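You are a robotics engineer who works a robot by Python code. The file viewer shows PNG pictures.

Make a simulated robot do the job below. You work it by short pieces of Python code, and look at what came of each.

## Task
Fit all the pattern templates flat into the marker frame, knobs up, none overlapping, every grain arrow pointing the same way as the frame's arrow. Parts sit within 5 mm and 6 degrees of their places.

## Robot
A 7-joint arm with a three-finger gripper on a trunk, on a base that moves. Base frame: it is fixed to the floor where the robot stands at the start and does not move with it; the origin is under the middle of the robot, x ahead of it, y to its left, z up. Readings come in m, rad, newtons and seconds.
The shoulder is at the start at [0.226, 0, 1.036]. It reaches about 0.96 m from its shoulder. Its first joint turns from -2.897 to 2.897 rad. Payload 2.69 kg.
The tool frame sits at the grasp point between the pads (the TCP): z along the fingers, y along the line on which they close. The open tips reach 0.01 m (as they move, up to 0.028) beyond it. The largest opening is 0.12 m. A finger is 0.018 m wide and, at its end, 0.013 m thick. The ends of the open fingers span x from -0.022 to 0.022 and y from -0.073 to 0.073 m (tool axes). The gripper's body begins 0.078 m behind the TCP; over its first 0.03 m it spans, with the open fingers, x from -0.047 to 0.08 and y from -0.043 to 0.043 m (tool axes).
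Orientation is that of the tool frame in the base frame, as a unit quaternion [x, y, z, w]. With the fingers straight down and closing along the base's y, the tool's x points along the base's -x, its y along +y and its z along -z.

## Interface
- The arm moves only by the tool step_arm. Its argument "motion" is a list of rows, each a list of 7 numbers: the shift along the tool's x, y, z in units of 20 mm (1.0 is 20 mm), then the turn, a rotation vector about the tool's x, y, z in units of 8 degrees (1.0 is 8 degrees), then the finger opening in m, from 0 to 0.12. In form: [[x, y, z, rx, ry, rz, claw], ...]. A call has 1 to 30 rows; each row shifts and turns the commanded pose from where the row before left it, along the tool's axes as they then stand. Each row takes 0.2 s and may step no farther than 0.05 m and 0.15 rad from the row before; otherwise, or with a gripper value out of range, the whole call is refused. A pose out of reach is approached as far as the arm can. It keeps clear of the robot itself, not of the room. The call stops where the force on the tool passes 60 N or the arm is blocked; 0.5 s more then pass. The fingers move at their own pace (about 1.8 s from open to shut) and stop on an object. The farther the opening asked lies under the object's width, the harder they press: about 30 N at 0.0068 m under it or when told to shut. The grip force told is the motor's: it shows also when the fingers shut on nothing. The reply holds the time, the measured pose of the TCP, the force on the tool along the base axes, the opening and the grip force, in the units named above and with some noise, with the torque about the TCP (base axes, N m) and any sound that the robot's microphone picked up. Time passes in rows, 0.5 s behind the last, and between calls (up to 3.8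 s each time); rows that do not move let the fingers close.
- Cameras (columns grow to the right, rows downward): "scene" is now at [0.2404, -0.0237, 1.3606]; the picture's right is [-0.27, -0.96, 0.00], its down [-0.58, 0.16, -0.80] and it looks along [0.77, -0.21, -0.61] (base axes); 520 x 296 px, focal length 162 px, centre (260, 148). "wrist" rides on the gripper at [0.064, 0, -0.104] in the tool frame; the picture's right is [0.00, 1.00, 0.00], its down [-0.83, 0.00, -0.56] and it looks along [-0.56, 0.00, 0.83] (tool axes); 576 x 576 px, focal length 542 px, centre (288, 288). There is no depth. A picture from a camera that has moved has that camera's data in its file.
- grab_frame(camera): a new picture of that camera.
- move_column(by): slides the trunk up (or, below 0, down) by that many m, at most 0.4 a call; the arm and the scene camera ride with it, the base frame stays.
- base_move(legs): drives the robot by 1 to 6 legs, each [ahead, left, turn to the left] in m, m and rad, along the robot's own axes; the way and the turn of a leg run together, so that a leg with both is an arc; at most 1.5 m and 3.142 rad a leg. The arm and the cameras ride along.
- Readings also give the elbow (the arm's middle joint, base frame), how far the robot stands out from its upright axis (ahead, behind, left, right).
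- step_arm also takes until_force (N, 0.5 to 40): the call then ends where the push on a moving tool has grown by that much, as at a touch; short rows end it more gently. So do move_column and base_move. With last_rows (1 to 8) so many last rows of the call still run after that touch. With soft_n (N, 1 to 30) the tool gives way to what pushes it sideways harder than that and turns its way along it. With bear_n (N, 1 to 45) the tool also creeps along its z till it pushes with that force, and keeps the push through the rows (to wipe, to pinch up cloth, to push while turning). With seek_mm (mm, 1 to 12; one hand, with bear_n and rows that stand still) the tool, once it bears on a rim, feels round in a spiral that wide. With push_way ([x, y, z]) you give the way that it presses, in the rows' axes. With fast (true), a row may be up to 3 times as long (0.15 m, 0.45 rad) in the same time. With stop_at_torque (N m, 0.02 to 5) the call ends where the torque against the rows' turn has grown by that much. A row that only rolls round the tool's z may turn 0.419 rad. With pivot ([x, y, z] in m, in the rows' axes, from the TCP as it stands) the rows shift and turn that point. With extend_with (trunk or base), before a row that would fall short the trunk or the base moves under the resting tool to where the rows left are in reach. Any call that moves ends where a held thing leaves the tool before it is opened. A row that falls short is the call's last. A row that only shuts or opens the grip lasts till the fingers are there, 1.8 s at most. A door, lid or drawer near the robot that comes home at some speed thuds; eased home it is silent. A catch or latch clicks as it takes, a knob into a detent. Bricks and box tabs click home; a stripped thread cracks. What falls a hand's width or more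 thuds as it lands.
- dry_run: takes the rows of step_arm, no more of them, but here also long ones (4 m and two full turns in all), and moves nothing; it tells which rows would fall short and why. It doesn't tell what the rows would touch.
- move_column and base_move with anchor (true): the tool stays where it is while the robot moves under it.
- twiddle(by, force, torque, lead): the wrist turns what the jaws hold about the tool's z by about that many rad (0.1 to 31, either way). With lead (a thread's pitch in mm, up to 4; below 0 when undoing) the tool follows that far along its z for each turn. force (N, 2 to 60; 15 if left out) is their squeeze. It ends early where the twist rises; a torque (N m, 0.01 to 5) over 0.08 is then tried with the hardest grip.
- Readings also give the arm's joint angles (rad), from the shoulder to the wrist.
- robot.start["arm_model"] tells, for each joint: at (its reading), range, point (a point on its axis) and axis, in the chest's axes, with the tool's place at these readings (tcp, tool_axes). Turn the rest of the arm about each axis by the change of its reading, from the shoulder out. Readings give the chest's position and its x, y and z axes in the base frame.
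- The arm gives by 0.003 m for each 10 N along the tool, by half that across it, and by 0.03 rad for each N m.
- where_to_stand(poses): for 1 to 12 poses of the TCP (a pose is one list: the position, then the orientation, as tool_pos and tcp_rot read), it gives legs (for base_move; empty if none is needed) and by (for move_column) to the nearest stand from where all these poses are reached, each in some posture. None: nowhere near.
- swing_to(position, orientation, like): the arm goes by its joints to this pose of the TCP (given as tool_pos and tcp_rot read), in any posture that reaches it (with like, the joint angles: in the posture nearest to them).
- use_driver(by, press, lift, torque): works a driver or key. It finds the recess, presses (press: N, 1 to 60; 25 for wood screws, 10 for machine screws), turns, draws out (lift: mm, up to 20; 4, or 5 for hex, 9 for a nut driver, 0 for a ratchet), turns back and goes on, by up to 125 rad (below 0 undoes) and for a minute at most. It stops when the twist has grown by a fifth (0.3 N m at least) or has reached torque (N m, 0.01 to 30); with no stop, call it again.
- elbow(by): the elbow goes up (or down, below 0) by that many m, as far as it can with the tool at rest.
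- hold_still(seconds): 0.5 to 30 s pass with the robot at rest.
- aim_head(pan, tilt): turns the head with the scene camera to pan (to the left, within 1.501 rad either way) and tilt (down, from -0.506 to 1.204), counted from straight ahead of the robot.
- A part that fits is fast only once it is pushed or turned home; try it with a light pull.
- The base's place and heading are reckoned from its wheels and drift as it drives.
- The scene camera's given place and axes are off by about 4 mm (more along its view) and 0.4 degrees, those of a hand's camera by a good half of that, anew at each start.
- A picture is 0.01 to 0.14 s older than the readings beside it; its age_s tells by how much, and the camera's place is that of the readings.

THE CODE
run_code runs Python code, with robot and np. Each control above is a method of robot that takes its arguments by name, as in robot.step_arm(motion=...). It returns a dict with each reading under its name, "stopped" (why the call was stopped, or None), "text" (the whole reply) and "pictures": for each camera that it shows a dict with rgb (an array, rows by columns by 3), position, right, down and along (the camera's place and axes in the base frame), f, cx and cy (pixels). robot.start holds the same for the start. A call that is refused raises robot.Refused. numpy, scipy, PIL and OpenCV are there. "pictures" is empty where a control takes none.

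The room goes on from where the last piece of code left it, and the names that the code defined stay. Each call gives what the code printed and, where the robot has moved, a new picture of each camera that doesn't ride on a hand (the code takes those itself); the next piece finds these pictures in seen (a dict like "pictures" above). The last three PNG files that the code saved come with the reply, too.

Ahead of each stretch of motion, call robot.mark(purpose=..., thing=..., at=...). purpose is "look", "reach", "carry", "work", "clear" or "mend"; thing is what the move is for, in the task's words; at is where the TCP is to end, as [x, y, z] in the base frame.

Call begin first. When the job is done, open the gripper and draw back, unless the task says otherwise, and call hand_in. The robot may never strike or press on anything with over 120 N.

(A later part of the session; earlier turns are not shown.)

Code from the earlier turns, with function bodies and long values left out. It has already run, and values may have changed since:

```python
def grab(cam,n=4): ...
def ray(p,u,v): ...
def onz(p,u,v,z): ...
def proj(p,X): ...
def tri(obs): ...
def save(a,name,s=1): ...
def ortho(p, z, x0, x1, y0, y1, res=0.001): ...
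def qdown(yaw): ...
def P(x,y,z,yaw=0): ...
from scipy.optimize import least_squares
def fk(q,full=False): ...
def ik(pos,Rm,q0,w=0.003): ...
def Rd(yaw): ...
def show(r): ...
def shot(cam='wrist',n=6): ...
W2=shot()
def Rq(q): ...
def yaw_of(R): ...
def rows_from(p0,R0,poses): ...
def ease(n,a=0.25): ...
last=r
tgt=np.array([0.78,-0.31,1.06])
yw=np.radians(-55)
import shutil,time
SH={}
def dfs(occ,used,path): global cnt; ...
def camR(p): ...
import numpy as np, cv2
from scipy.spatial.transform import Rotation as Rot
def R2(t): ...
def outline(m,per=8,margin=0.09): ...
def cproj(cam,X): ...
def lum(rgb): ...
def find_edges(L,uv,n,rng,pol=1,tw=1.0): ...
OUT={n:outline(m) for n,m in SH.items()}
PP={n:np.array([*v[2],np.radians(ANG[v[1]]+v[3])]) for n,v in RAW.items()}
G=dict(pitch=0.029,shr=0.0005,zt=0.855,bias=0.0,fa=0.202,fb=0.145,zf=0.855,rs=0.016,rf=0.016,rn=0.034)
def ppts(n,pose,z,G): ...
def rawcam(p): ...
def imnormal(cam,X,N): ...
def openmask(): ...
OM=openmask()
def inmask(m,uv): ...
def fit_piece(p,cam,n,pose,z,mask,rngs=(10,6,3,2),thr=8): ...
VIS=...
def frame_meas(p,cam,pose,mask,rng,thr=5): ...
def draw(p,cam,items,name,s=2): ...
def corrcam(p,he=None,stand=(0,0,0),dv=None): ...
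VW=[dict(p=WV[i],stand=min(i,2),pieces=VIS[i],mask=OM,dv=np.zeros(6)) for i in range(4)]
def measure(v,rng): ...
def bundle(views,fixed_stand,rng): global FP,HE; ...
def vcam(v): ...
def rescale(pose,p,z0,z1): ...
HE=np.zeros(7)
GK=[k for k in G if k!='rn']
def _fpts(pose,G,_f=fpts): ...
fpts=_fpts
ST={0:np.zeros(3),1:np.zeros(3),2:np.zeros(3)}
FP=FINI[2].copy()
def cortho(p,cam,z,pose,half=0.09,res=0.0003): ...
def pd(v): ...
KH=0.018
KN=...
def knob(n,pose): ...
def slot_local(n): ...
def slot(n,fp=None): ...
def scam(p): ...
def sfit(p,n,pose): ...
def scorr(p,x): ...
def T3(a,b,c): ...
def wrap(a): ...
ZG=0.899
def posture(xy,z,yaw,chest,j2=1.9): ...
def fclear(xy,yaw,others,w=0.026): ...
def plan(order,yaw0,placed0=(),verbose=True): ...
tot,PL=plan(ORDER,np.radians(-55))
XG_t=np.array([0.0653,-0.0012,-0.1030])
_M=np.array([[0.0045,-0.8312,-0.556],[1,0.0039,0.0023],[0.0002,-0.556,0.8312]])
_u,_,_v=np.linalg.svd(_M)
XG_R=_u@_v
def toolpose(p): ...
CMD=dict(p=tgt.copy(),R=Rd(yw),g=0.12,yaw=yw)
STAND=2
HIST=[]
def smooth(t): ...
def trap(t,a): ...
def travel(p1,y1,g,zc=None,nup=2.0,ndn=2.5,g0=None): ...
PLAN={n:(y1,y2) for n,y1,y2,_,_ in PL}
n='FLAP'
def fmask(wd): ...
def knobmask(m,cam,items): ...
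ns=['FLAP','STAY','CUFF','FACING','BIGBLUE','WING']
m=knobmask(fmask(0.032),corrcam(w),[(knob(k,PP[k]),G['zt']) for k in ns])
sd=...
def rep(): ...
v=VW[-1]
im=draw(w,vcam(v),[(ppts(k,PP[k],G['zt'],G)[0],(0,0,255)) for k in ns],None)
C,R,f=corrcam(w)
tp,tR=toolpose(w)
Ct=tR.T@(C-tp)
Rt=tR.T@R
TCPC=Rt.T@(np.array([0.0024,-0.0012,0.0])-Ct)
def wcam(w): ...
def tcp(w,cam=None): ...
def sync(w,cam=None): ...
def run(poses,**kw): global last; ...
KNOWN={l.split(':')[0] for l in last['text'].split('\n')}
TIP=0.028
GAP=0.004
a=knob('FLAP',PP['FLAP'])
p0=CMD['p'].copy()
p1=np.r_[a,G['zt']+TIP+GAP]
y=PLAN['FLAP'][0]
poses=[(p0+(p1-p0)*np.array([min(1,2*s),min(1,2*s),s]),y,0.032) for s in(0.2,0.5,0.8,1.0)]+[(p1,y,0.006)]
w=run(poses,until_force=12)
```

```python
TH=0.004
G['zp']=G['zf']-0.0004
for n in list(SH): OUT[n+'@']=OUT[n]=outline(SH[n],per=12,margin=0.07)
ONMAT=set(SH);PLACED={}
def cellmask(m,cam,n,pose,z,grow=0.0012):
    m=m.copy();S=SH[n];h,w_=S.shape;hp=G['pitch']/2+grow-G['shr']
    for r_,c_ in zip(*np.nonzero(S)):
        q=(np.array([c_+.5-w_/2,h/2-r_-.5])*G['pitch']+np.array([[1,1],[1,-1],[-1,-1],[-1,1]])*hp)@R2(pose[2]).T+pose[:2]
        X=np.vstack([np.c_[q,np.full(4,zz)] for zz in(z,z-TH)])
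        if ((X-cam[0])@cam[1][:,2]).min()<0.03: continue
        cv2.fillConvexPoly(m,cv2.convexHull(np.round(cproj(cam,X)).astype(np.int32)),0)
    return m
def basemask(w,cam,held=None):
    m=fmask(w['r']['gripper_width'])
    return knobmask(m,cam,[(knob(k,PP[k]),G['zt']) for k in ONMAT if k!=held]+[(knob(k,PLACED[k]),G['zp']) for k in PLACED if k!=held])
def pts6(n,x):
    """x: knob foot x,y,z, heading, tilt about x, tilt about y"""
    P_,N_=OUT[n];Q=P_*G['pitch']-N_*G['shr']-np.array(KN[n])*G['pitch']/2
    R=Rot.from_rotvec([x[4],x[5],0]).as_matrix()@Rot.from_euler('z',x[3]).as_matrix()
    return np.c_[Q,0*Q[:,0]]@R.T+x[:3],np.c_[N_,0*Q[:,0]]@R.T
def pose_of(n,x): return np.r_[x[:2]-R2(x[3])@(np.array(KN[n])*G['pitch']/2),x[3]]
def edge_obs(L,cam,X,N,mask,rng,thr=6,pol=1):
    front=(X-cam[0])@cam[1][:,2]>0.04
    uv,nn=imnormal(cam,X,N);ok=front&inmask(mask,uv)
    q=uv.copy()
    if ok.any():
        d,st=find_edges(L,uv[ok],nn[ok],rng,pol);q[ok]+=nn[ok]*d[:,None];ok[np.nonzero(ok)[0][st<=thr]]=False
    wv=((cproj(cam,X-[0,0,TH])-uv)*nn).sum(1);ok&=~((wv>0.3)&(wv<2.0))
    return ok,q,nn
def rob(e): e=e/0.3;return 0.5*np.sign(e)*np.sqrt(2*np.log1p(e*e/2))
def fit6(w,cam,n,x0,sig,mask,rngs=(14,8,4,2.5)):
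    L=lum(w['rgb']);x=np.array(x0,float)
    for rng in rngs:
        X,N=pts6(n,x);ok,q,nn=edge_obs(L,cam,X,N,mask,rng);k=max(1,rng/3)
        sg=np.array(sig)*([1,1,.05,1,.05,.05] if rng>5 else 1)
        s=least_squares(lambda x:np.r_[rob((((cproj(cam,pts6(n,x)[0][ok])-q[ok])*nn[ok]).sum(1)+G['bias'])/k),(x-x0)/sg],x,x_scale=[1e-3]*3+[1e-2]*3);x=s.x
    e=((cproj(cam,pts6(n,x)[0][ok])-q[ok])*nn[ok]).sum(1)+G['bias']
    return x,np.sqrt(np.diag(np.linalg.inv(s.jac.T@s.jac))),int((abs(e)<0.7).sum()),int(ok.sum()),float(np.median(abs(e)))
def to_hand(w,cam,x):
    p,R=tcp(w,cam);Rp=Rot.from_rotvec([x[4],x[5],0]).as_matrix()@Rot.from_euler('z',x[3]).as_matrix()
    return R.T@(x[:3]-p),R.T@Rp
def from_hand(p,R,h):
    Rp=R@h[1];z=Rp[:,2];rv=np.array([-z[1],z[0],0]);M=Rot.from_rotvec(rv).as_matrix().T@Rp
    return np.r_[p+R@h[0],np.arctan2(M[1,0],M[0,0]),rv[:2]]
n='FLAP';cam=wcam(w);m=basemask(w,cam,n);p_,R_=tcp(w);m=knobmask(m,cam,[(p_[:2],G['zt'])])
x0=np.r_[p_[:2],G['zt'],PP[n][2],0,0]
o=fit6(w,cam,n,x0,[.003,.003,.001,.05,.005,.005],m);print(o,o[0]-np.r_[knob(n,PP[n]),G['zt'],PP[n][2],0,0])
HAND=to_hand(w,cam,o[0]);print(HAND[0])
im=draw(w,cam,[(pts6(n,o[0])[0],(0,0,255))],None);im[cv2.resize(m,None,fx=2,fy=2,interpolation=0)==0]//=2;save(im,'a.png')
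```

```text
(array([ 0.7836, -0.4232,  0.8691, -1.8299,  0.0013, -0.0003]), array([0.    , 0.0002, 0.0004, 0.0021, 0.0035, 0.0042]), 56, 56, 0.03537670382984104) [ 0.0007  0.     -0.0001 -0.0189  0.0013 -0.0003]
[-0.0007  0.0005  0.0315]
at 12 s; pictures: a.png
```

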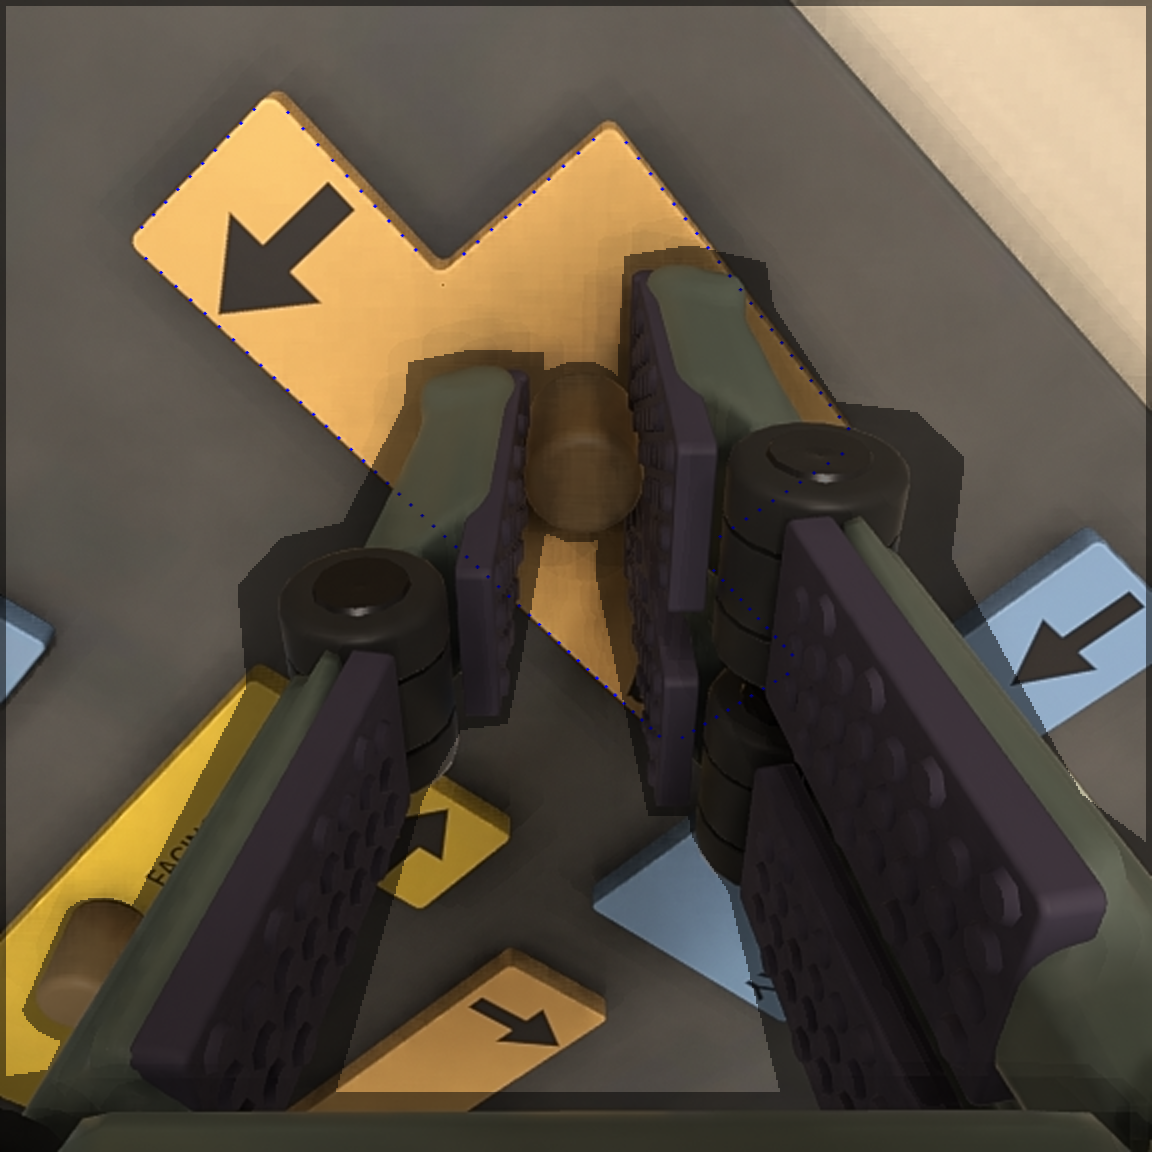

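```python
def sync(w,cam=None): pass
CMD.update(p=w['cmd']['p'].copy(),yaw=w['cmd']['yaw'],R=Rot.from_rotvec([0.0001,-0.002,0.0014]).as_matrix()@Rd(w['cmd']['yaw']))
def tool_for(n,hand,ztop,yaw_near,goal=None):
    goal=slot(n) if goal is None else goal
    x=from_hand(np.zeros(3),Rd(yaw_near),hand);y=yaw_near+wrap(goal[2]-x[3]);x=from_hand(np.zeros(3),Rd(y),hand)
    return np.r_[knob(n,goal),ztop]-x[:3],y
GRIP=0.006
ZC=G['zt']+TIP+GAP+0.034
def carry(n):
    p1,y1=tool_for(n,HAND,G['zf']+TH+0.004,PLAN[n][1])
    robot.mark(purpose='carry',thing=NAME[n],at=[float(p1[0]),float(p1[1]),float(p1[2]-0.0085)])
    ONMAT.discard(n)
    return run(travel(p1,y1,GRIP,zc=ZC,nup=2.5,ndn=3))
NAME={k:k.lower()+' template' for k in SH};NAME.update(BIGBLUE='large blue template',BLUET='blue T-shaped template',TANU='notched tan template',H='red H-shaped template',GREENP='green P-shaped template',TANL='tan L-shaped template')
def static_items():
    it=[(k,ppts(k,PP[k],G['zt'],G),1) for k in ONMAT]+[(k+'@',ppts(k,PLACED[k],G['zp'],G),1) for k in PLACED]
    return it
def movecam(cam,d):
    return (cam[0]+d[:3],Rot.from_rotvec(d[3:]).as_matrix()@cam[1],cam[2])
def localize(w,mask,sig=(.0006,.0006,.0004,.001,.001,.002),rngs=(6,3,2),skip=()):
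    cam0=wcam(w);d=np.zeros(6);L=lum(w['rgb'])
    for rng in rngs:
        cam=movecam(cam0,d);Xs=[];Q=[];Ns=[];B=[];cnt={}
        for k,(X,N),_ in static_items():
            if k in skip: continue
            ok,q,nn=edge_obs(L,cam,X,N,mask,rng)
            if ok.sum()>3: Xs.append(X[ok]);Q.append(q[ok]);Ns.append(nn[ok]);B.append(np.ones(ok.sum()));cnt[k]=int(ok.sum())
        ok,q,nn,pol=frame_meas(w,cam,FP,mask,rng,thr=4);Xs.append(fpts(FP,G)[0][ok]);Q.append(q[ok]);Ns.append(nn[ok]);B.append(pol[ok]);cnt['F']=int(ok.sum())
        X,Q,Ns,B=map(np.concatenate,(Xs,Q,Ns,B));k=max(1,rng/3)
        er=lambda d:((cproj(movecam(cam0,d),X)-Q)*Ns).sum(1)+G['bias']*B
        s=least_squares(lambda d:np.r_[0.6*rob(er(d)/k),d/np.array(sig)],d,x_scale=1e-3);d=s.x
    e=er(d);i=0;info={}
    for k,c in cnt.items():
        if c: info[k]=(c,round(float(np.median(abs(e[i:i+c]))),2))
        i+=c
    return movecam(cam0,d),d,info
def assess(w,n,name='a.png',sig=(.001,.001,.0007,.02,.01,.01)):
    """pose of the held template against its place, both from this one picture"""
    global HAND
    cam=wcam(w);x0=from_hand(*tcp(w),HAND);m=knobmask(basemask(w,cam,n),cam,[(x0[:2],x0[2])])
    o=fit6(w,cam,n,x0,sig,m,rngs=(8,4,2.5));HAND=to_hand(w,cam,o[0])
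    m2=cellmask(m,cam,n,pose_of(n,o[0]),o[0][2]);cam2,d,info=localize(w,m2)
    x=from_hand(*tcp(w,cam2),HAND);g=GOAL(n);err=np.r_[x[:2]-knob(n,g),wrap(x[3]-g[2])]
    w['mask']=m2;w['dv']=d
    print(' held',o[2:],'hand',np.round(HAND[0]*1e3,2),'loc',np.round(d*1e3,2),info)
    print(' ->',n,'off mm,mrad',np.round(err*1e3,2),'top over seat %.2f'%((x[2]-G['zp'])*1e3),'tilt',np.round(x[4:]*1e3,1))
    if name: draw(w,cam2,[(pts6(n,x)[0],(0,0,255)),(fpts(FP,G)[0],(0,255,255))]+[(it[1][0],(255,0,255)) for it in static_items()],name)
    return x,err
GOAL=slot
w=carry('FLAP');x,err=assess(w,'FLAP')
```

```text
t 14.4 None | tcp [ 0.7534 -0.2766  0.9056] err [-0.97 -0.21 -0.16] [ 2.7  3.  -0.1] | F [0.4, 0.4, -0.4] w 0.0141 23.5 | el [ 0.62 -0.61  1.12] q [ 0.91  1.79 -1.39  2.16 -1.28  1.59 -1.11] []
 held (56, 56, 0.05010230134003793) hand [-0.7   0.49 31.48] loc [-0.   -0.71  0.11 -0.46  0.01 -0.14] {'STAY': (16, 0.15), 'F': (46, 0.11)}
 -> FLAP off mm,mrad [-1.08 -0.91 -0.55] top over seat 8.38 tilt [5.3 7.1]
at 14 s; pictures: scene, a.png
```

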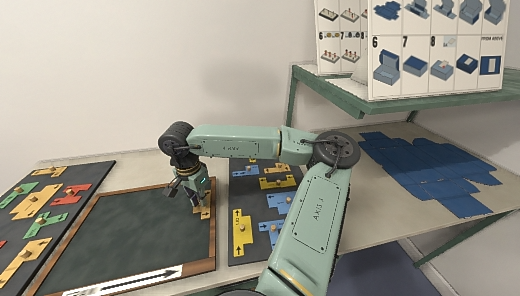

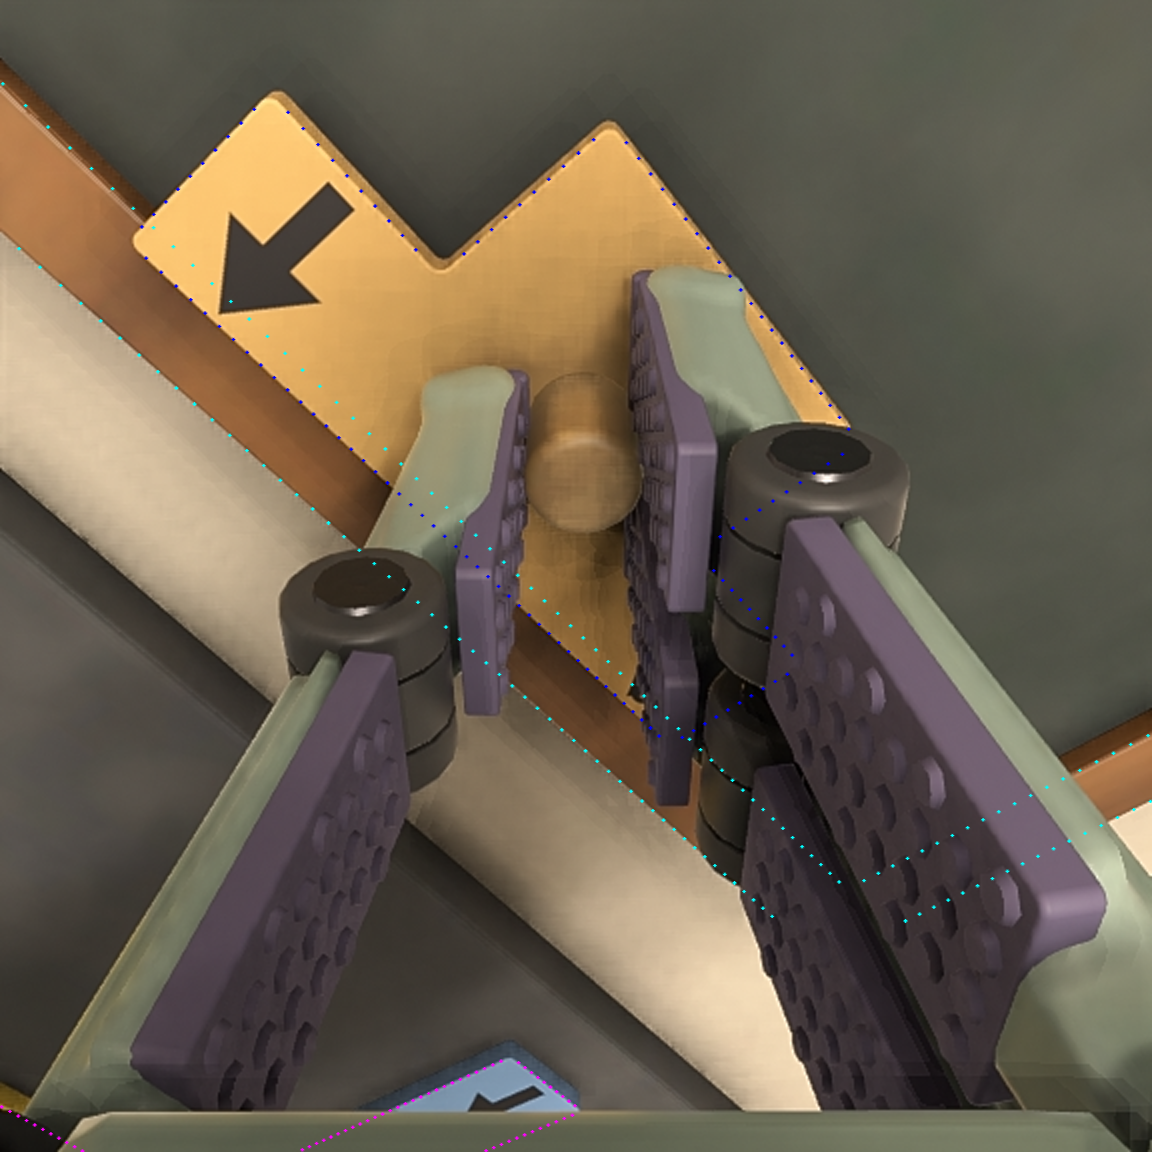

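```python
GK=[k for k in G if k not in('rn','zp')]+['zp']
def inst(k): return (k[:-1],PLACED_ALL[k],'zp') if '@' in k else (k,PP[k],'zt')
PLACED_ALL={}
def measure(v,rng):
    cam=vcam(v);L=lum(v['p']['rgb']);M=[]
    for k in v['pieces']:
        n,pose,zk=inst(k);X,N=ppts(n,pose,G[zk],G);ok,q,nn=edge_obs(L,cam,X,N,v['mask'],rng)
        if ok.sum()>3: M.append((k,ok,q[ok],nn[ok],1))
    ok,q,nn,pol=frame_meas(v['p'],cam,FP,v['mask'],rng,thr=4);M.append(('F',ok,q[ok],nn[ok],pol[ok]));v['M']=M
from scipy.sparse import lil_matrix
SDV=np.array([.0003,.0003,.0003,.0006,.0006,.0006])
def bundle(views,fixed_stand,rng,nfev=8):
    """Gauss-Newton with per-view numeric blocks"""
    global FP,HE
    for v in views: measure(v,rng)
    ks=sorted({m[0] for v in views for m in v['M']}-{'F'});ss=sorted({v['stand'] for v in views}-{fixed_stand})
    ng=len(GK);ik_={k:ng+10+3*i for i,k in enumerate(ks)};o=ng+10+3*len(ks);is_={s:o+3*i for i,s in enumerate(ss)};o+=3*len(ss)
    x=np.r_[[G[k] for k in GK],HE,FP,np.ravel([inst(k)[1] for k in ks]),np.ravel([ST[s] for s in ss]),np.ravel([v['dv'] for v in views])];x00=x.copy()
    def res(x,j,v):
        g=dict(zip(GK,x));st=x[is_[v['stand']]:is_[v['stand']]+3] if v['stand'] in is_ else ST[fixed_stand]
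        cam=corrcam(v['p'],x[ng:ng+7],st,x[o+6*j:o+6*j+6]);out=[]
        for k,ok,q,nn,pol in v['M']:
            X=fpts(x[ng+7:ng+10],g)[0] if k=='F' else ppts(k,x[ik_[k]:ik_[k]+3],g['zp' if '@' in k else 'zt'],g)[0]
            out.append(((cproj(cam,X[ok])-q)*nn).sum(1)+g['bias']*pol)
        return np.concatenate(out)
    for it in range(nfev):
        A=np.zeros((len(x),len(x)));b=np.zeros(len(x));E=[]
        for j,v in enumerate(views):
            idx=list(range(ng+10))+[ik_[m[0]]+i for m in v['M'] if m[0]!='F' for i in range(3)]+([is_[v['stand']]+i for i in range(3)] if v['stand'] in is_ else [])+list(range(o+6*j,o+6*j+6))
            e=res(x,j,v);E.append(e)
            if it%3==0:
                J=np.zeros((len(e),len(idx)))
                for c,i in enumerate(idx): xx=x.copy();xx[i]+=1e-6;J[:,c]=(res(xx,j,v)-e)/1e-6
                v['J']=J
            J=v['J'];sc=0.3*max(1,rng/3);W=0.1/sc**2/(1+(e/sc)**2/2)
            A[np.ix_(idx,idx)]+=J.T@(J*W[:,None]);b[idx]+=J.T@(W*e)
        def prior(i,mu,sg): A[i,i]+=1/sg**2;b[i]+=(x[i]-mu)/sg**2
        for i,sg in enumerate([.002,.002,.003,.004,.004,.004,.002]): prior(ng+i,0,sg)
        prior(GK.index('bias'),0,.2);prior(GK.index('zp'),G['zf']-0.0004,.001)
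        for s_ in ss:
            for i in range(3): prior(is_[s_]+i,0,.01)
        for j in range(len(views)):
            for i in range(6): prior(o+6*j+i,0,SDV[i])
        for k in ks:
            for i in range(3): prior(ik_[k]+i,x00[ik_[k]+i],[.003,.003,.03][i])
        x=x-np.linalg.solve(A,b)
    G.update({k:float(a) for k,a in zip(GK,x)});HE=x[ng:ng+7].copy();FP=x[ng+7:ng+10].copy()
    for k in ks:
        if '@' in k:
            PLACED_ALL[k]=x[ik_[k]:ik_[k]+3].copy();PLACED[k[:-1]]=PLACED_ALL[k]
        else: PP[k]=x[ik_[k]:ik_[k]+3].copy()
    for s_ in ss: ST[s_]=x[is_[s_]:is_[s_]+3].copy()
    for j,v in enumerate(views): v['dv']=x[o+6*j:o+6*j+6].copy();v['med']=np.median(abs(E[j])) if len(E[j]) else 0;v.pop('J')
    return np.sqrt(np.diag(np.linalg.inv(A)))
def rep(sd,k=1):
    print({a:(round(G[a]*1e3,2),round(float(e)*1e3,2)) for a,e in zip(GK,sd)});print('HE',np.round(HE*1e3,2),np.round(sd[len(GK):len(GK)+7]*1e3,2),'FP',FP)
    for v in VW[-k:]: print('  dv',np.round(v['dv']*1e3,2),round(v['med'],2))
def addview(w,mask,dv=None):
    VW.append(dict(p=w,stand=w['stand'],pieces=[k for k in ONMAT if k!='TANL' or STAND>2]+[k+'@' for k in PLACED],mask=mask,dv=np.zeros(6) if dv is None else dv.copy()))
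addview(w,w['mask'],w['dv'])
t0=time.time();sd=bundle(VW,2,3);sd=bundle(VW,2,2);rep(sd,6);print(time.time()-t0)
x,err=assess(w,'FLAP',None)
save(w['rgb'][20:140,0:120],'a.png',8)
```

```text
{'pitch': (27.97, 0.04), 'shr': (0.72, 0.06), 'zt': (868.82, 2.59), 'bias': (125.33, 66.11), 'fa': (196.15, 0.27), 'fb': (140.39, 0.2), 'zf': (865.99, 2.6), 'rs': (15.61, 0.11), 'rf': (15.66, 0.1), 'zp': (865.69, 1.0)}
HE [-0.97 -0.61 -1.02  0.7   1.    3.56  0.4 ] [0.56 1.47 2.19 0.88 0.94 1.1  1.55] FP [ 0.7374 -0.1073 -1.6297]
  dv [ 0.   -0.    0.01  0.03 -0.21  0.01] 0.12
  dv [-0.   -0.    0.32  0.25 -0.16  0.  ] 0.11
  dv [-0.01  0.05  0.04 -0.29 -0.04  0.33] 0.1
  dv [ 0.01 -0.23 -0.06  0.26 -0.11 -0.68] 0.06
  dv [ 0.08  0.47 -0.43  0.41  0.26  0.48] 0.05
  dv [-0.09 -0.3   0.12 -0.28 -0.01 -0.2 ] 0.08
1.8262488842010498
 held (56, 56, 0.05011129152619313) hand [-0.72  0.5  31.5 ] loc [-0.04 -0.32  0.07 -0.35 -0.05 -0.49] {'STAY': (16, 0.08), 'F': (46, 0.1)}
 -> FLAP off mm,mrad [-1.17 -0.72 -0.64] top over seat 8.43 tilt [7.9 6.5]
at 14 s; pictures: a.png
```

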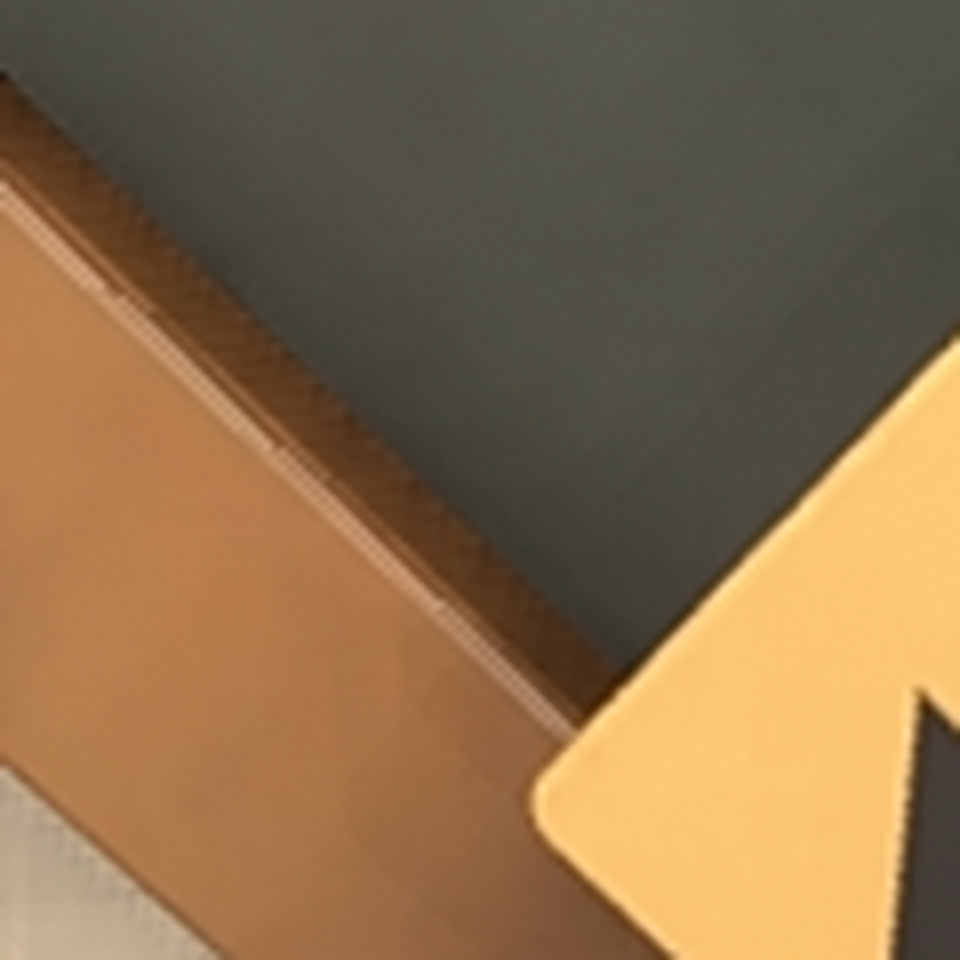

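```python
def nudge(x,err,ztop,fr=(0.6,1.0),g=None,**kw):
    p0=CMD['p'].copy();y0=CMD['yaw'];dz=ztop-x[2]
    return run([(p0+np.r_[-err[:2],dz*f],y0-err[2],GRIP if g is None else g) for f in fr],**kw)
w=nudge(x,err,G['zf']+TH+0.001);x,err=assess(w,'FLAP')
```

```text
t 15.0 None | tcp [ 0.7545 -0.2759  0.9032] err [-1.06 -0.2   0.47] [ 0.9  4.4 -2.3] | F [-0.1, -0.3, 0.0] w 0.0141 23.2 | el [ 0.62 -0.61  1.12] q [ 0.9   1.79 -1.4   2.15 -1.29  1.59 -1.11] []
 held (56, 56, 0.050053088682793956) hand [-0.7   0.52 31.47] loc [-0.31  0.3  -0.3   0.28  0.45  0.23] {'STAY': (9, 0.08), 'F': (47, 0.14)}
 -> FLAP off mm,mrad [-0.54  0.92 -1.16] top over seat 5.66 tilt [7.4 8.4]
at 15 s; pictures: scene, a.png
```

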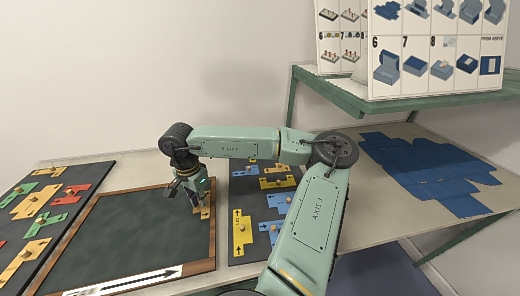

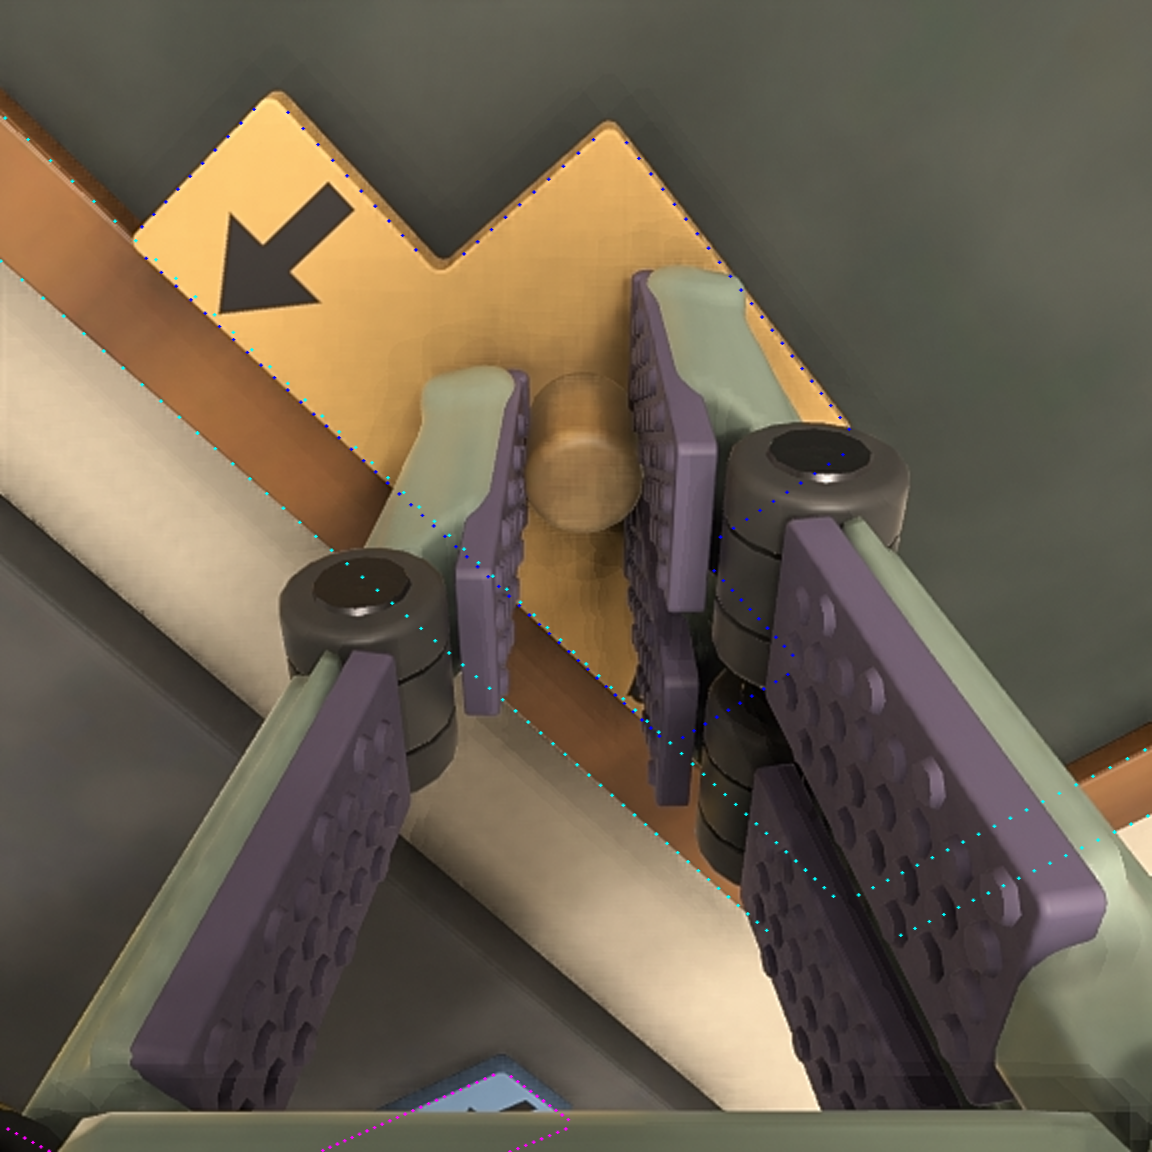

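```python
def crop(w,cam,items,x0,y0,sz,s):
    im=cv2.resize(np.clip(w['rgb'][y0:y0+sz,x0:x0+sz],0,255).astype(np.uint8),None,fx=s,fy=s,interpolation=cv2.INTER_CUBIC)
    for X,col in items:
        for u,v in cproj(cam,X)-[x0,y0]:
            if 0<u<sz and 0<v<sz: cv2.circle(im,(int((u*s-.5)*16),int((v*s-.5)*16)),30,col,-1,cv2.LINE_AA,4)
    return im
wa,wb=HIST[-2],HIST[-1]
for ww in(wa,wb):
    print(ww['all'].std(0).max(),ww['age_s'],ww['r']['time_s'],ww['r']['tool_pos'],ww['r']['tcp_rot'],ww['position'],ww['r']['chest position'])
ims=[]
for ww in(wa,wb):
    cam=movecam(wcam(ww),ww['dv']);ims.append(np.hstack([crop(ww,cam,[(fpts(FP,G)[0],(0,255,255))],*b,125,4) for b in((0,30),(60,150),(250,310))]))
save(np.vstack(ims),'a.png')
w2=shot(n=3);print(np.abs(w2['rgb']-wb['rgb']).mean(),w2['position'])
w2.update({k:wb[k] for k in('r','cmd','stand')});assess(w2,'FLAP',None)
```

```text
0.0 0.024 14.4 [0.7545, -0.276, 0.905] [0.371, 0.928, 0.001, -0.002] [ 0.7082 -0.2335  1.0089] [0.2756, -0.355, 1.0373]
1.1102230246251565e-16 0.039 15.0 [0.7572, -0.2754, 0.9014] [0.371, 0.928, 0.0, -0.003] [ 0.7094 -0.2323  1.0065] [0.2756, -0.3549, 1.0373]
3.4493654 [ 0.7094 -0.2323  1.0065]
 held (56, 56, 0.05146980492513187) hand [-0.69  0.52 31.45] loc [-0.31  0.3  -0.3   0.28  0.45  0.23] {'STAY': (9, 0.08), 'F': (47, 0.13)}
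 -> FLAP off mm,mrad [-0.53  0.92 -1.02] top over seat 5.67 tilt [7.8 8.2]
at 15 s; pictures: a.png
```

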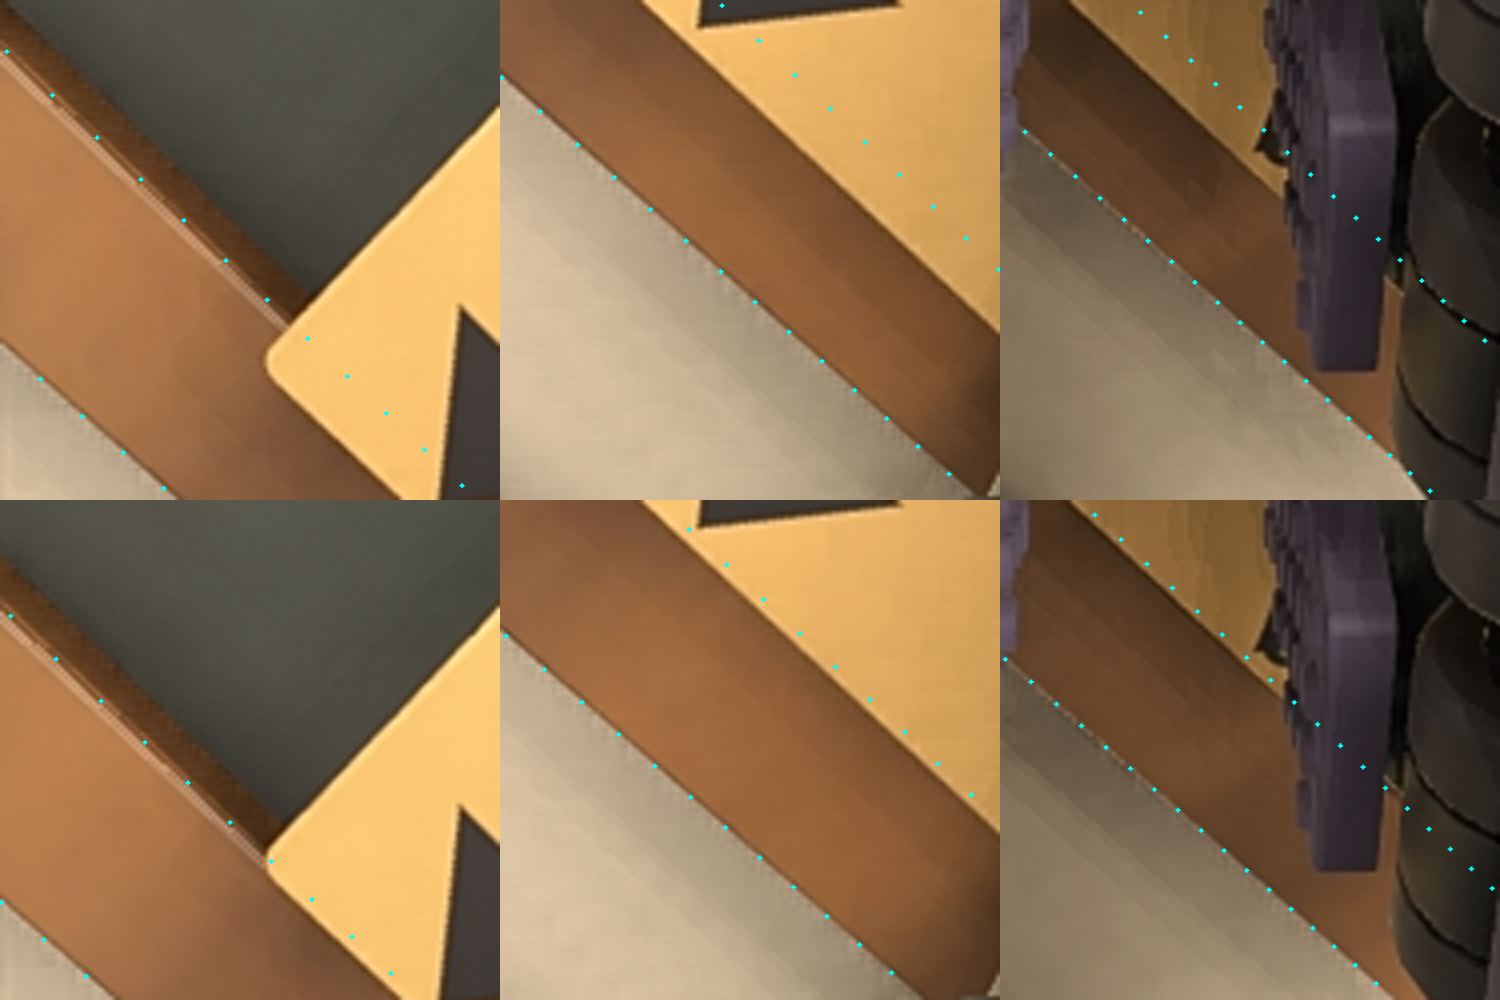

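```python
w=nudge(x,err*[1,0.75,1],G['zp']-0.0006,fr=(0.3,0.7,1.0,1.0,1.0),until_force=8);x,err=assess(w,'FLAP')
print(last['text'])
```

```text
t 16.2 None | tcp [ 0.7567 -0.2768  0.8964] err [ 0.6  -0.46 -0.07] [-0.2  3.2 -1.9] | F [-0.2, 0.1, -0.1] w 0.0141 23.5 | el [ 0.62 -0.61  1.12] q [ 0.9   1.78 -1.41  2.16 -1.31  1.58 -1.11] ['mean force: [-0.3, 0.34, 0.19]']
 held (57, 57, 0.037341956041409996) hand [-0.72  0.53 31.47] loc [-0.28  0.71 -0.08  0.1   0.04 -1.31] {'F': (63, 0.35)}
 -> FLAP off mm,mrad [ 1.73  0.25 -3.47] top over seat -0.89 tilt [1.5 0.8]
time_s: 16.2
tool_pos: [0.7587, -0.2759, 0.8967]
tcp_rot: [0.371, 0.928, 0.001, -0.002]
wrist_force: [-0.2, 0.1, -0.1]
mean force: [-0.3, 0.34, 0.19]
moment: [0.01, -0.03, -0.03]
gripper_width: 0.0141
grasp_force: 23.5
joint angles: [0.902, 1.78, -1.414, 2.157, -1.306, 1.581, -1.11]
elbow: [0.6213, -0.6075, 1.118]
joints allow a turn about the tool's z of: [4.189, -1.92]
trunk travel left (down, up): [-0.613, 0.0]
robot x, y, heading: [0.1496, -0.3567, -0.007]
stands out: [0.657, 0.306, 0.306, 0.319]
chest position: [0.2756, -0.3549, 1.0373]
chest axes: [[1.0, -0.0016, 0.0], [0.0016, 1.0, 0.0], [0.0, 0.0, 1.0]]
head pan, tilt: [-0.274, 0.651]
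at 16 s; pictures: scene, a.png
```

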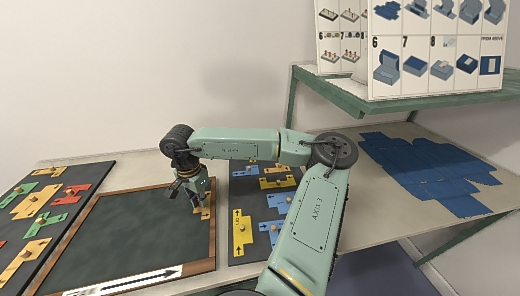

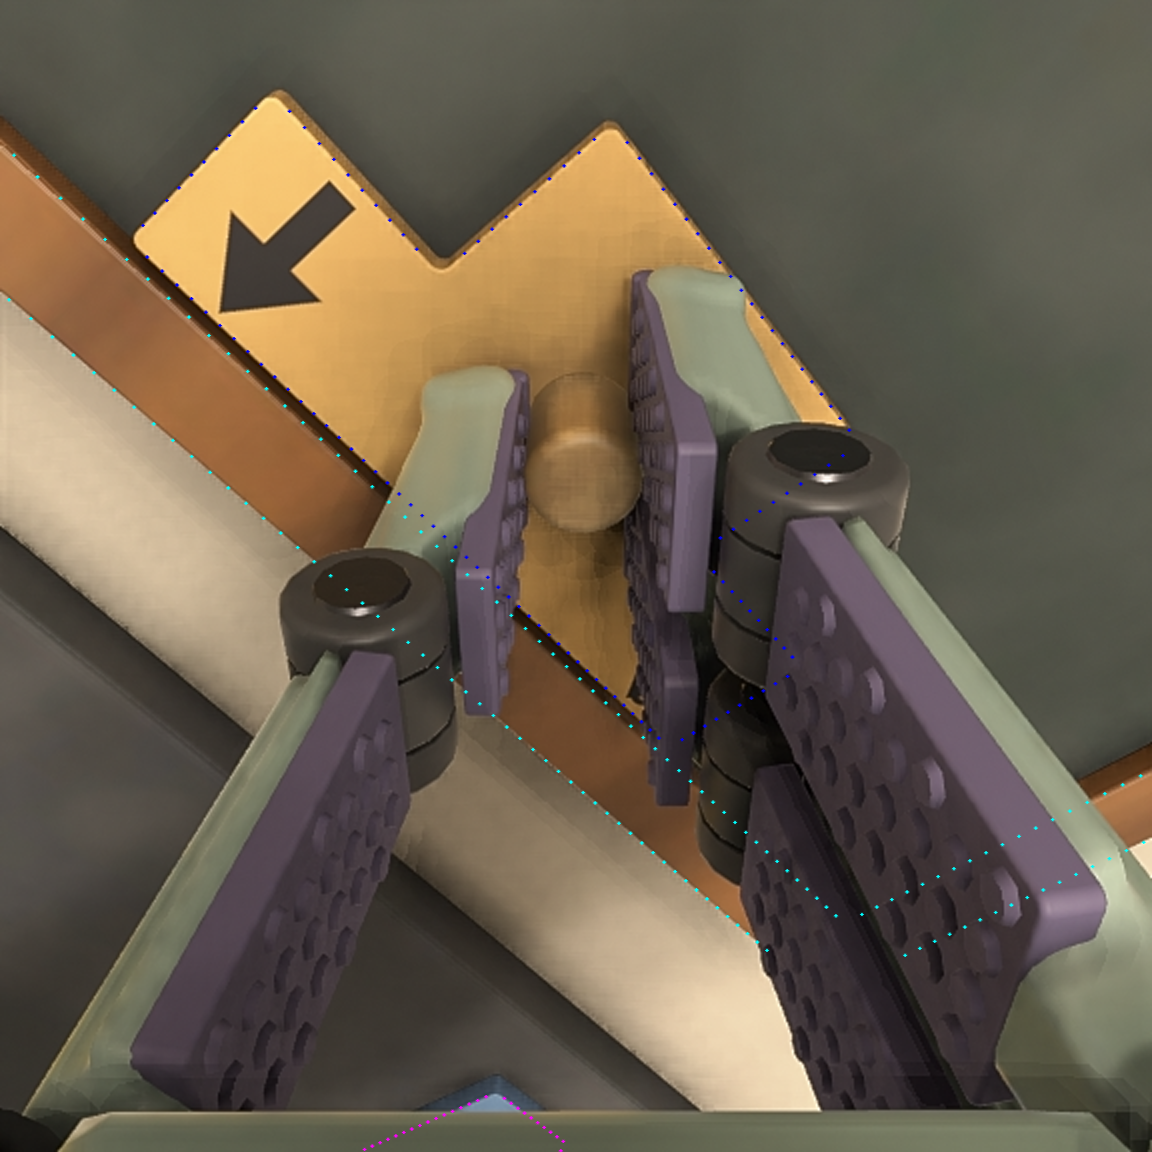

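```python
ims=[]
for ww in HIST[-3:]:
    cam=movecam(wcam(ww),ww['dv']);it=[(fpts(FP,G)[0],(0,255,255)),(ppts('STAY',PP['STAY'],G['zt'],G)[0],(255,0,255))]
    ims.append(np.vstack([crop(ww,cam,it,*b,80,6) for b in((496,350),(210,490),(40,90))]))
    print(ww['cmd']['p'],tcp(ww)[0],tcp(ww,cam)[0],ww['r']['tool_pos'],ww['r']['joint angles'])
    print('   fk',fk(np.array(ww['r']['joint angles']))[0]+ww['r']['chest position'])
save(np.hstack(ims),'a.png')
```

```text
[ 0.7544 -0.2764  0.9058] [ 0.7535 -0.2768  0.9055] [ 0.7535 -0.2772  0.9056] [0.7545, -0.276, 0.905] [0.909, 1.791, -1.393, 2.157, -1.285, 1.593, -1.11]
   fk [ 0.7557 -0.2756  0.9046]
[ 0.7556 -0.2757  0.9027] [ 0.7545 -0.2759  0.9032] [ 0.7542 -0.2755  0.9028] [0.7572, -0.2754, 0.9014] [0.902, 1.789, -1.401, 2.155, -1.292, 1.59, -1.108]
   fk [ 0.7567 -0.2739  0.9017]
[ 0.7561 -0.2764  0.8964] [ 0.7567 -0.2768  0.8964] [ 0.7564 -0.2762  0.8963] [0.7587, -0.2759, 0.8967] [0.902, 1.78, -1.414, 2.157, -1.306, 1.581, -1.11]
   fk [ 0.7579 -0.2739  0.8955]
at 16 s; pictures: a.png
```

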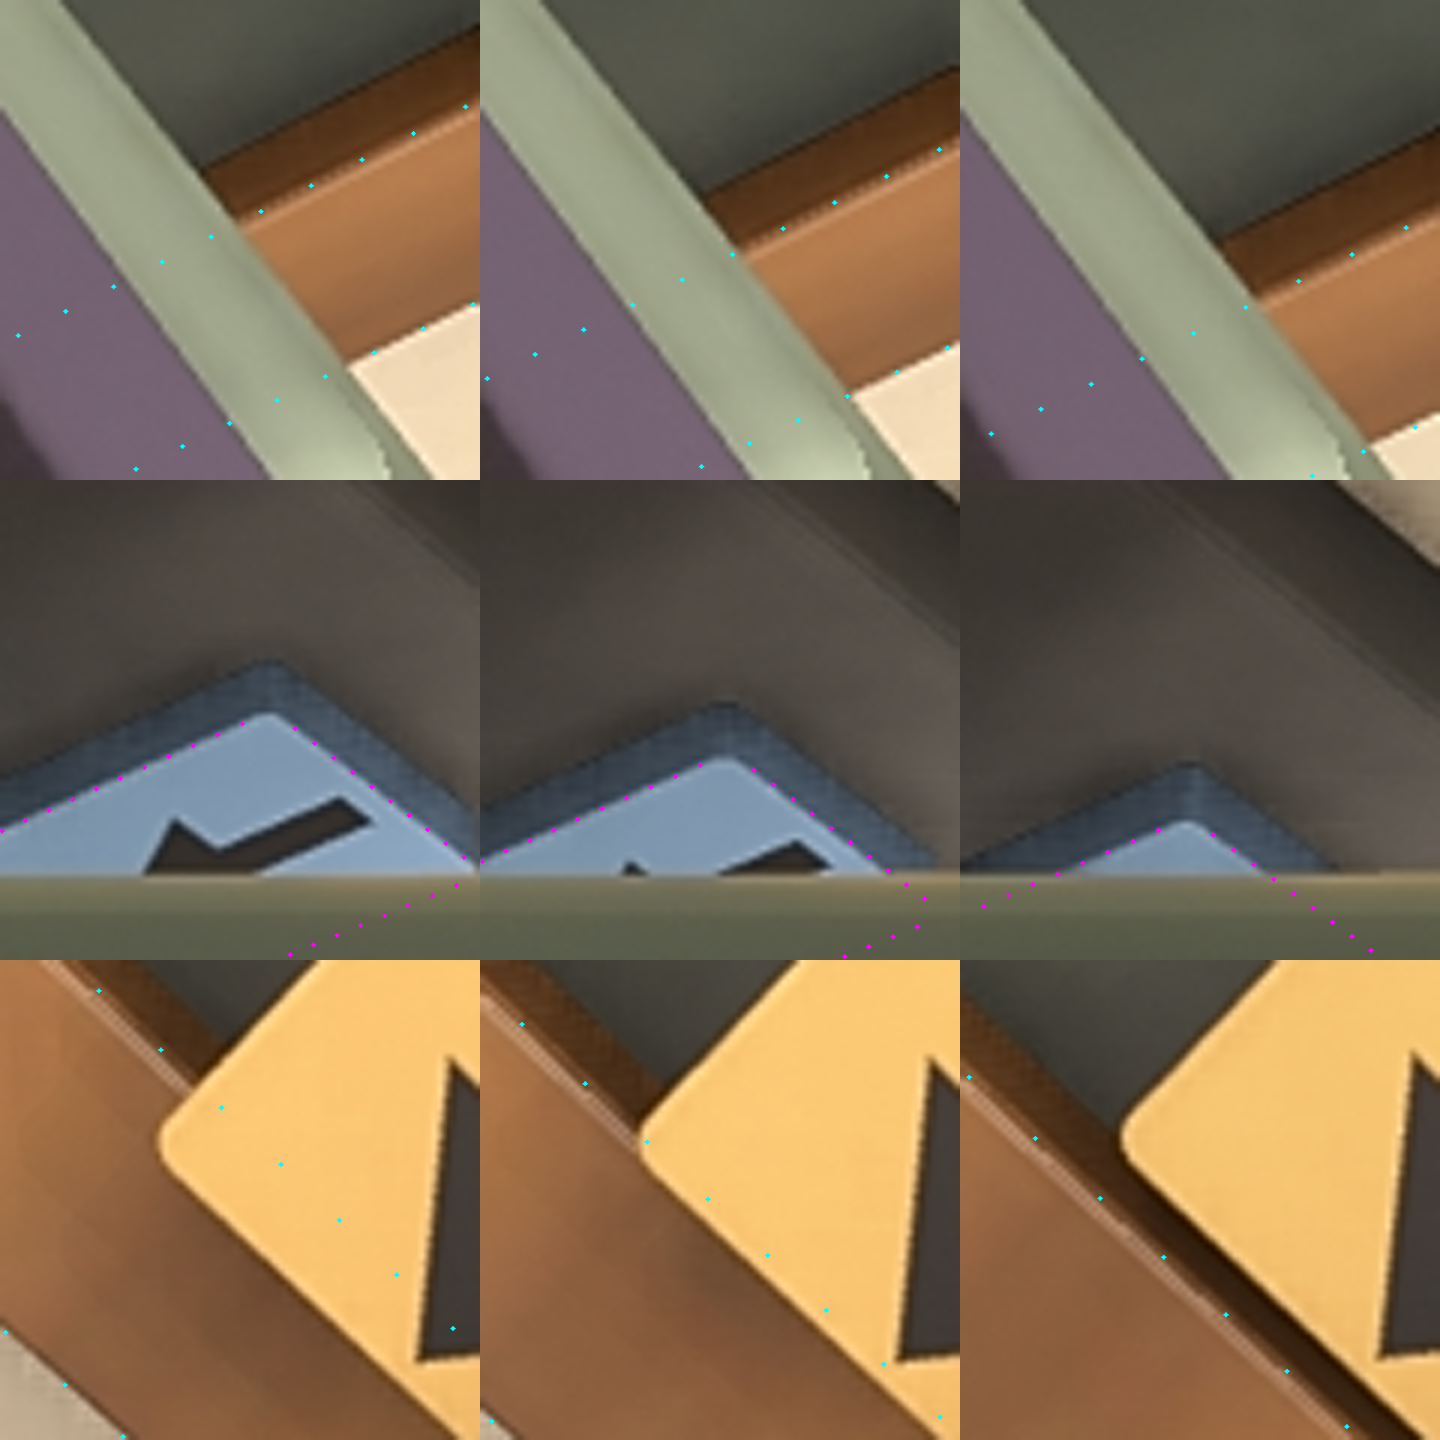

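```python
HIST[0].setdefault('stand',2)
def fkw(ww):
    p,R=fk(np.array(ww['r']['joint angles']));A=np.array(ww['r']['chest axes']).T;return A@p+ww['r']['chest position'],A@R
for ww in HIST:
    p,R=fkw(ww);tp,tR=tcp(ww)
    print('cam-fk',np.round((tp-p)*1e3,2),np.round(Rot.from_matrix(tR@R.T).as_rotvec()*1e3,1),' fk-cmd',np.round((p-ww['cmd']['p'])*1e3,2),np.round(Rot.from_matrix(R@ww['cmd']['R'].T).as_rotvec()*1e3,1),' read-cam',np.round((ww['r']['tool_pos']-tp)*1e3,1))
# dense check of the floor texture between the last pictures
def floor_ortho(ww,cam,ctr,half=0.06,res=0.0004):
    z=G['zp']-TH;im=cortho(ww,cam,z,np.r_[ctr,FP[2]],half,res);mm=cortho(dict(rgb=ww['mask'].astype(np.float32)),cam,z,np.r_[ctr,FP[2]],half,res)
    return lum(im),mm>0.9
ctr=np.array([0.78,-0.20]);ims=[]
for ww,cam in[(W2|{'mask':OM},vcam(VW[2]))]+[(ww,movecam(wcam(ww),ww['dv'])) for ww in HIST[-3:]]:
    L,mm=floor_ortho(ww,cam,ctr,0.075);mm&=L<110;wt=mm.astype(np.float32)
    hp=(cv2.GaussianBlur(L*wt,(0,0),1.5)/(cv2.GaussianBlur(wt,(0,0),1.5)+1e-6))/(cv2.GaussianBlur(L*wt,(0,0),12)/(cv2.GaussianBlur(wt,(0,0),12)+1e-6)+1e-6)
    ims.append(np.where(mm,128+(hp-1)*2000,0))
save(np.hstack(ims),'a.png')
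```

```text
cam-fk [-1.99 -1.34  1.54] [-0.3 -2.3 -1.5]  fk-cmd [-1.22  0.01 -0.02] [0.2 4.3 0.1]  read-cam [ 2.8  0.5 -1. ]
cam-fk [-1.43 -0.43  0.7 ] [ 2.1 -1.4 -1.1]  fk-cmd [ 1.19  0.54 -1.41] [-2.3 -3.2 -0.1]  read-cam [ 2.2 -0.3 -1. ]
cam-fk [-2.26 -0.41  0.92] [ 0.7 -1.3  1. ]  fk-cmd [ 1.39 -0.01 -1.2 ] [ 2.   4.3 -1. ]  read-cam [ 1.   0.8 -0.5]
cam-fk [-2.31 -1.18  1.42] [ 0.8  0.4 -1.8]  fk-cmd [ 1.26  0.98 -0.95] [ 0.1  4.  -0.5]  read-cam [ 2.7  0.5 -1.8]
cam-fk [-1.29 -2.17  0.82] [-3.5 -0.5 -1.2]  fk-cmd [ 1.89  1.71 -0.9 ] [ 3.3  3.6 -0.7]  read-cam [2.  0.9 0.3]
at 16 s; pictures: a.png
```

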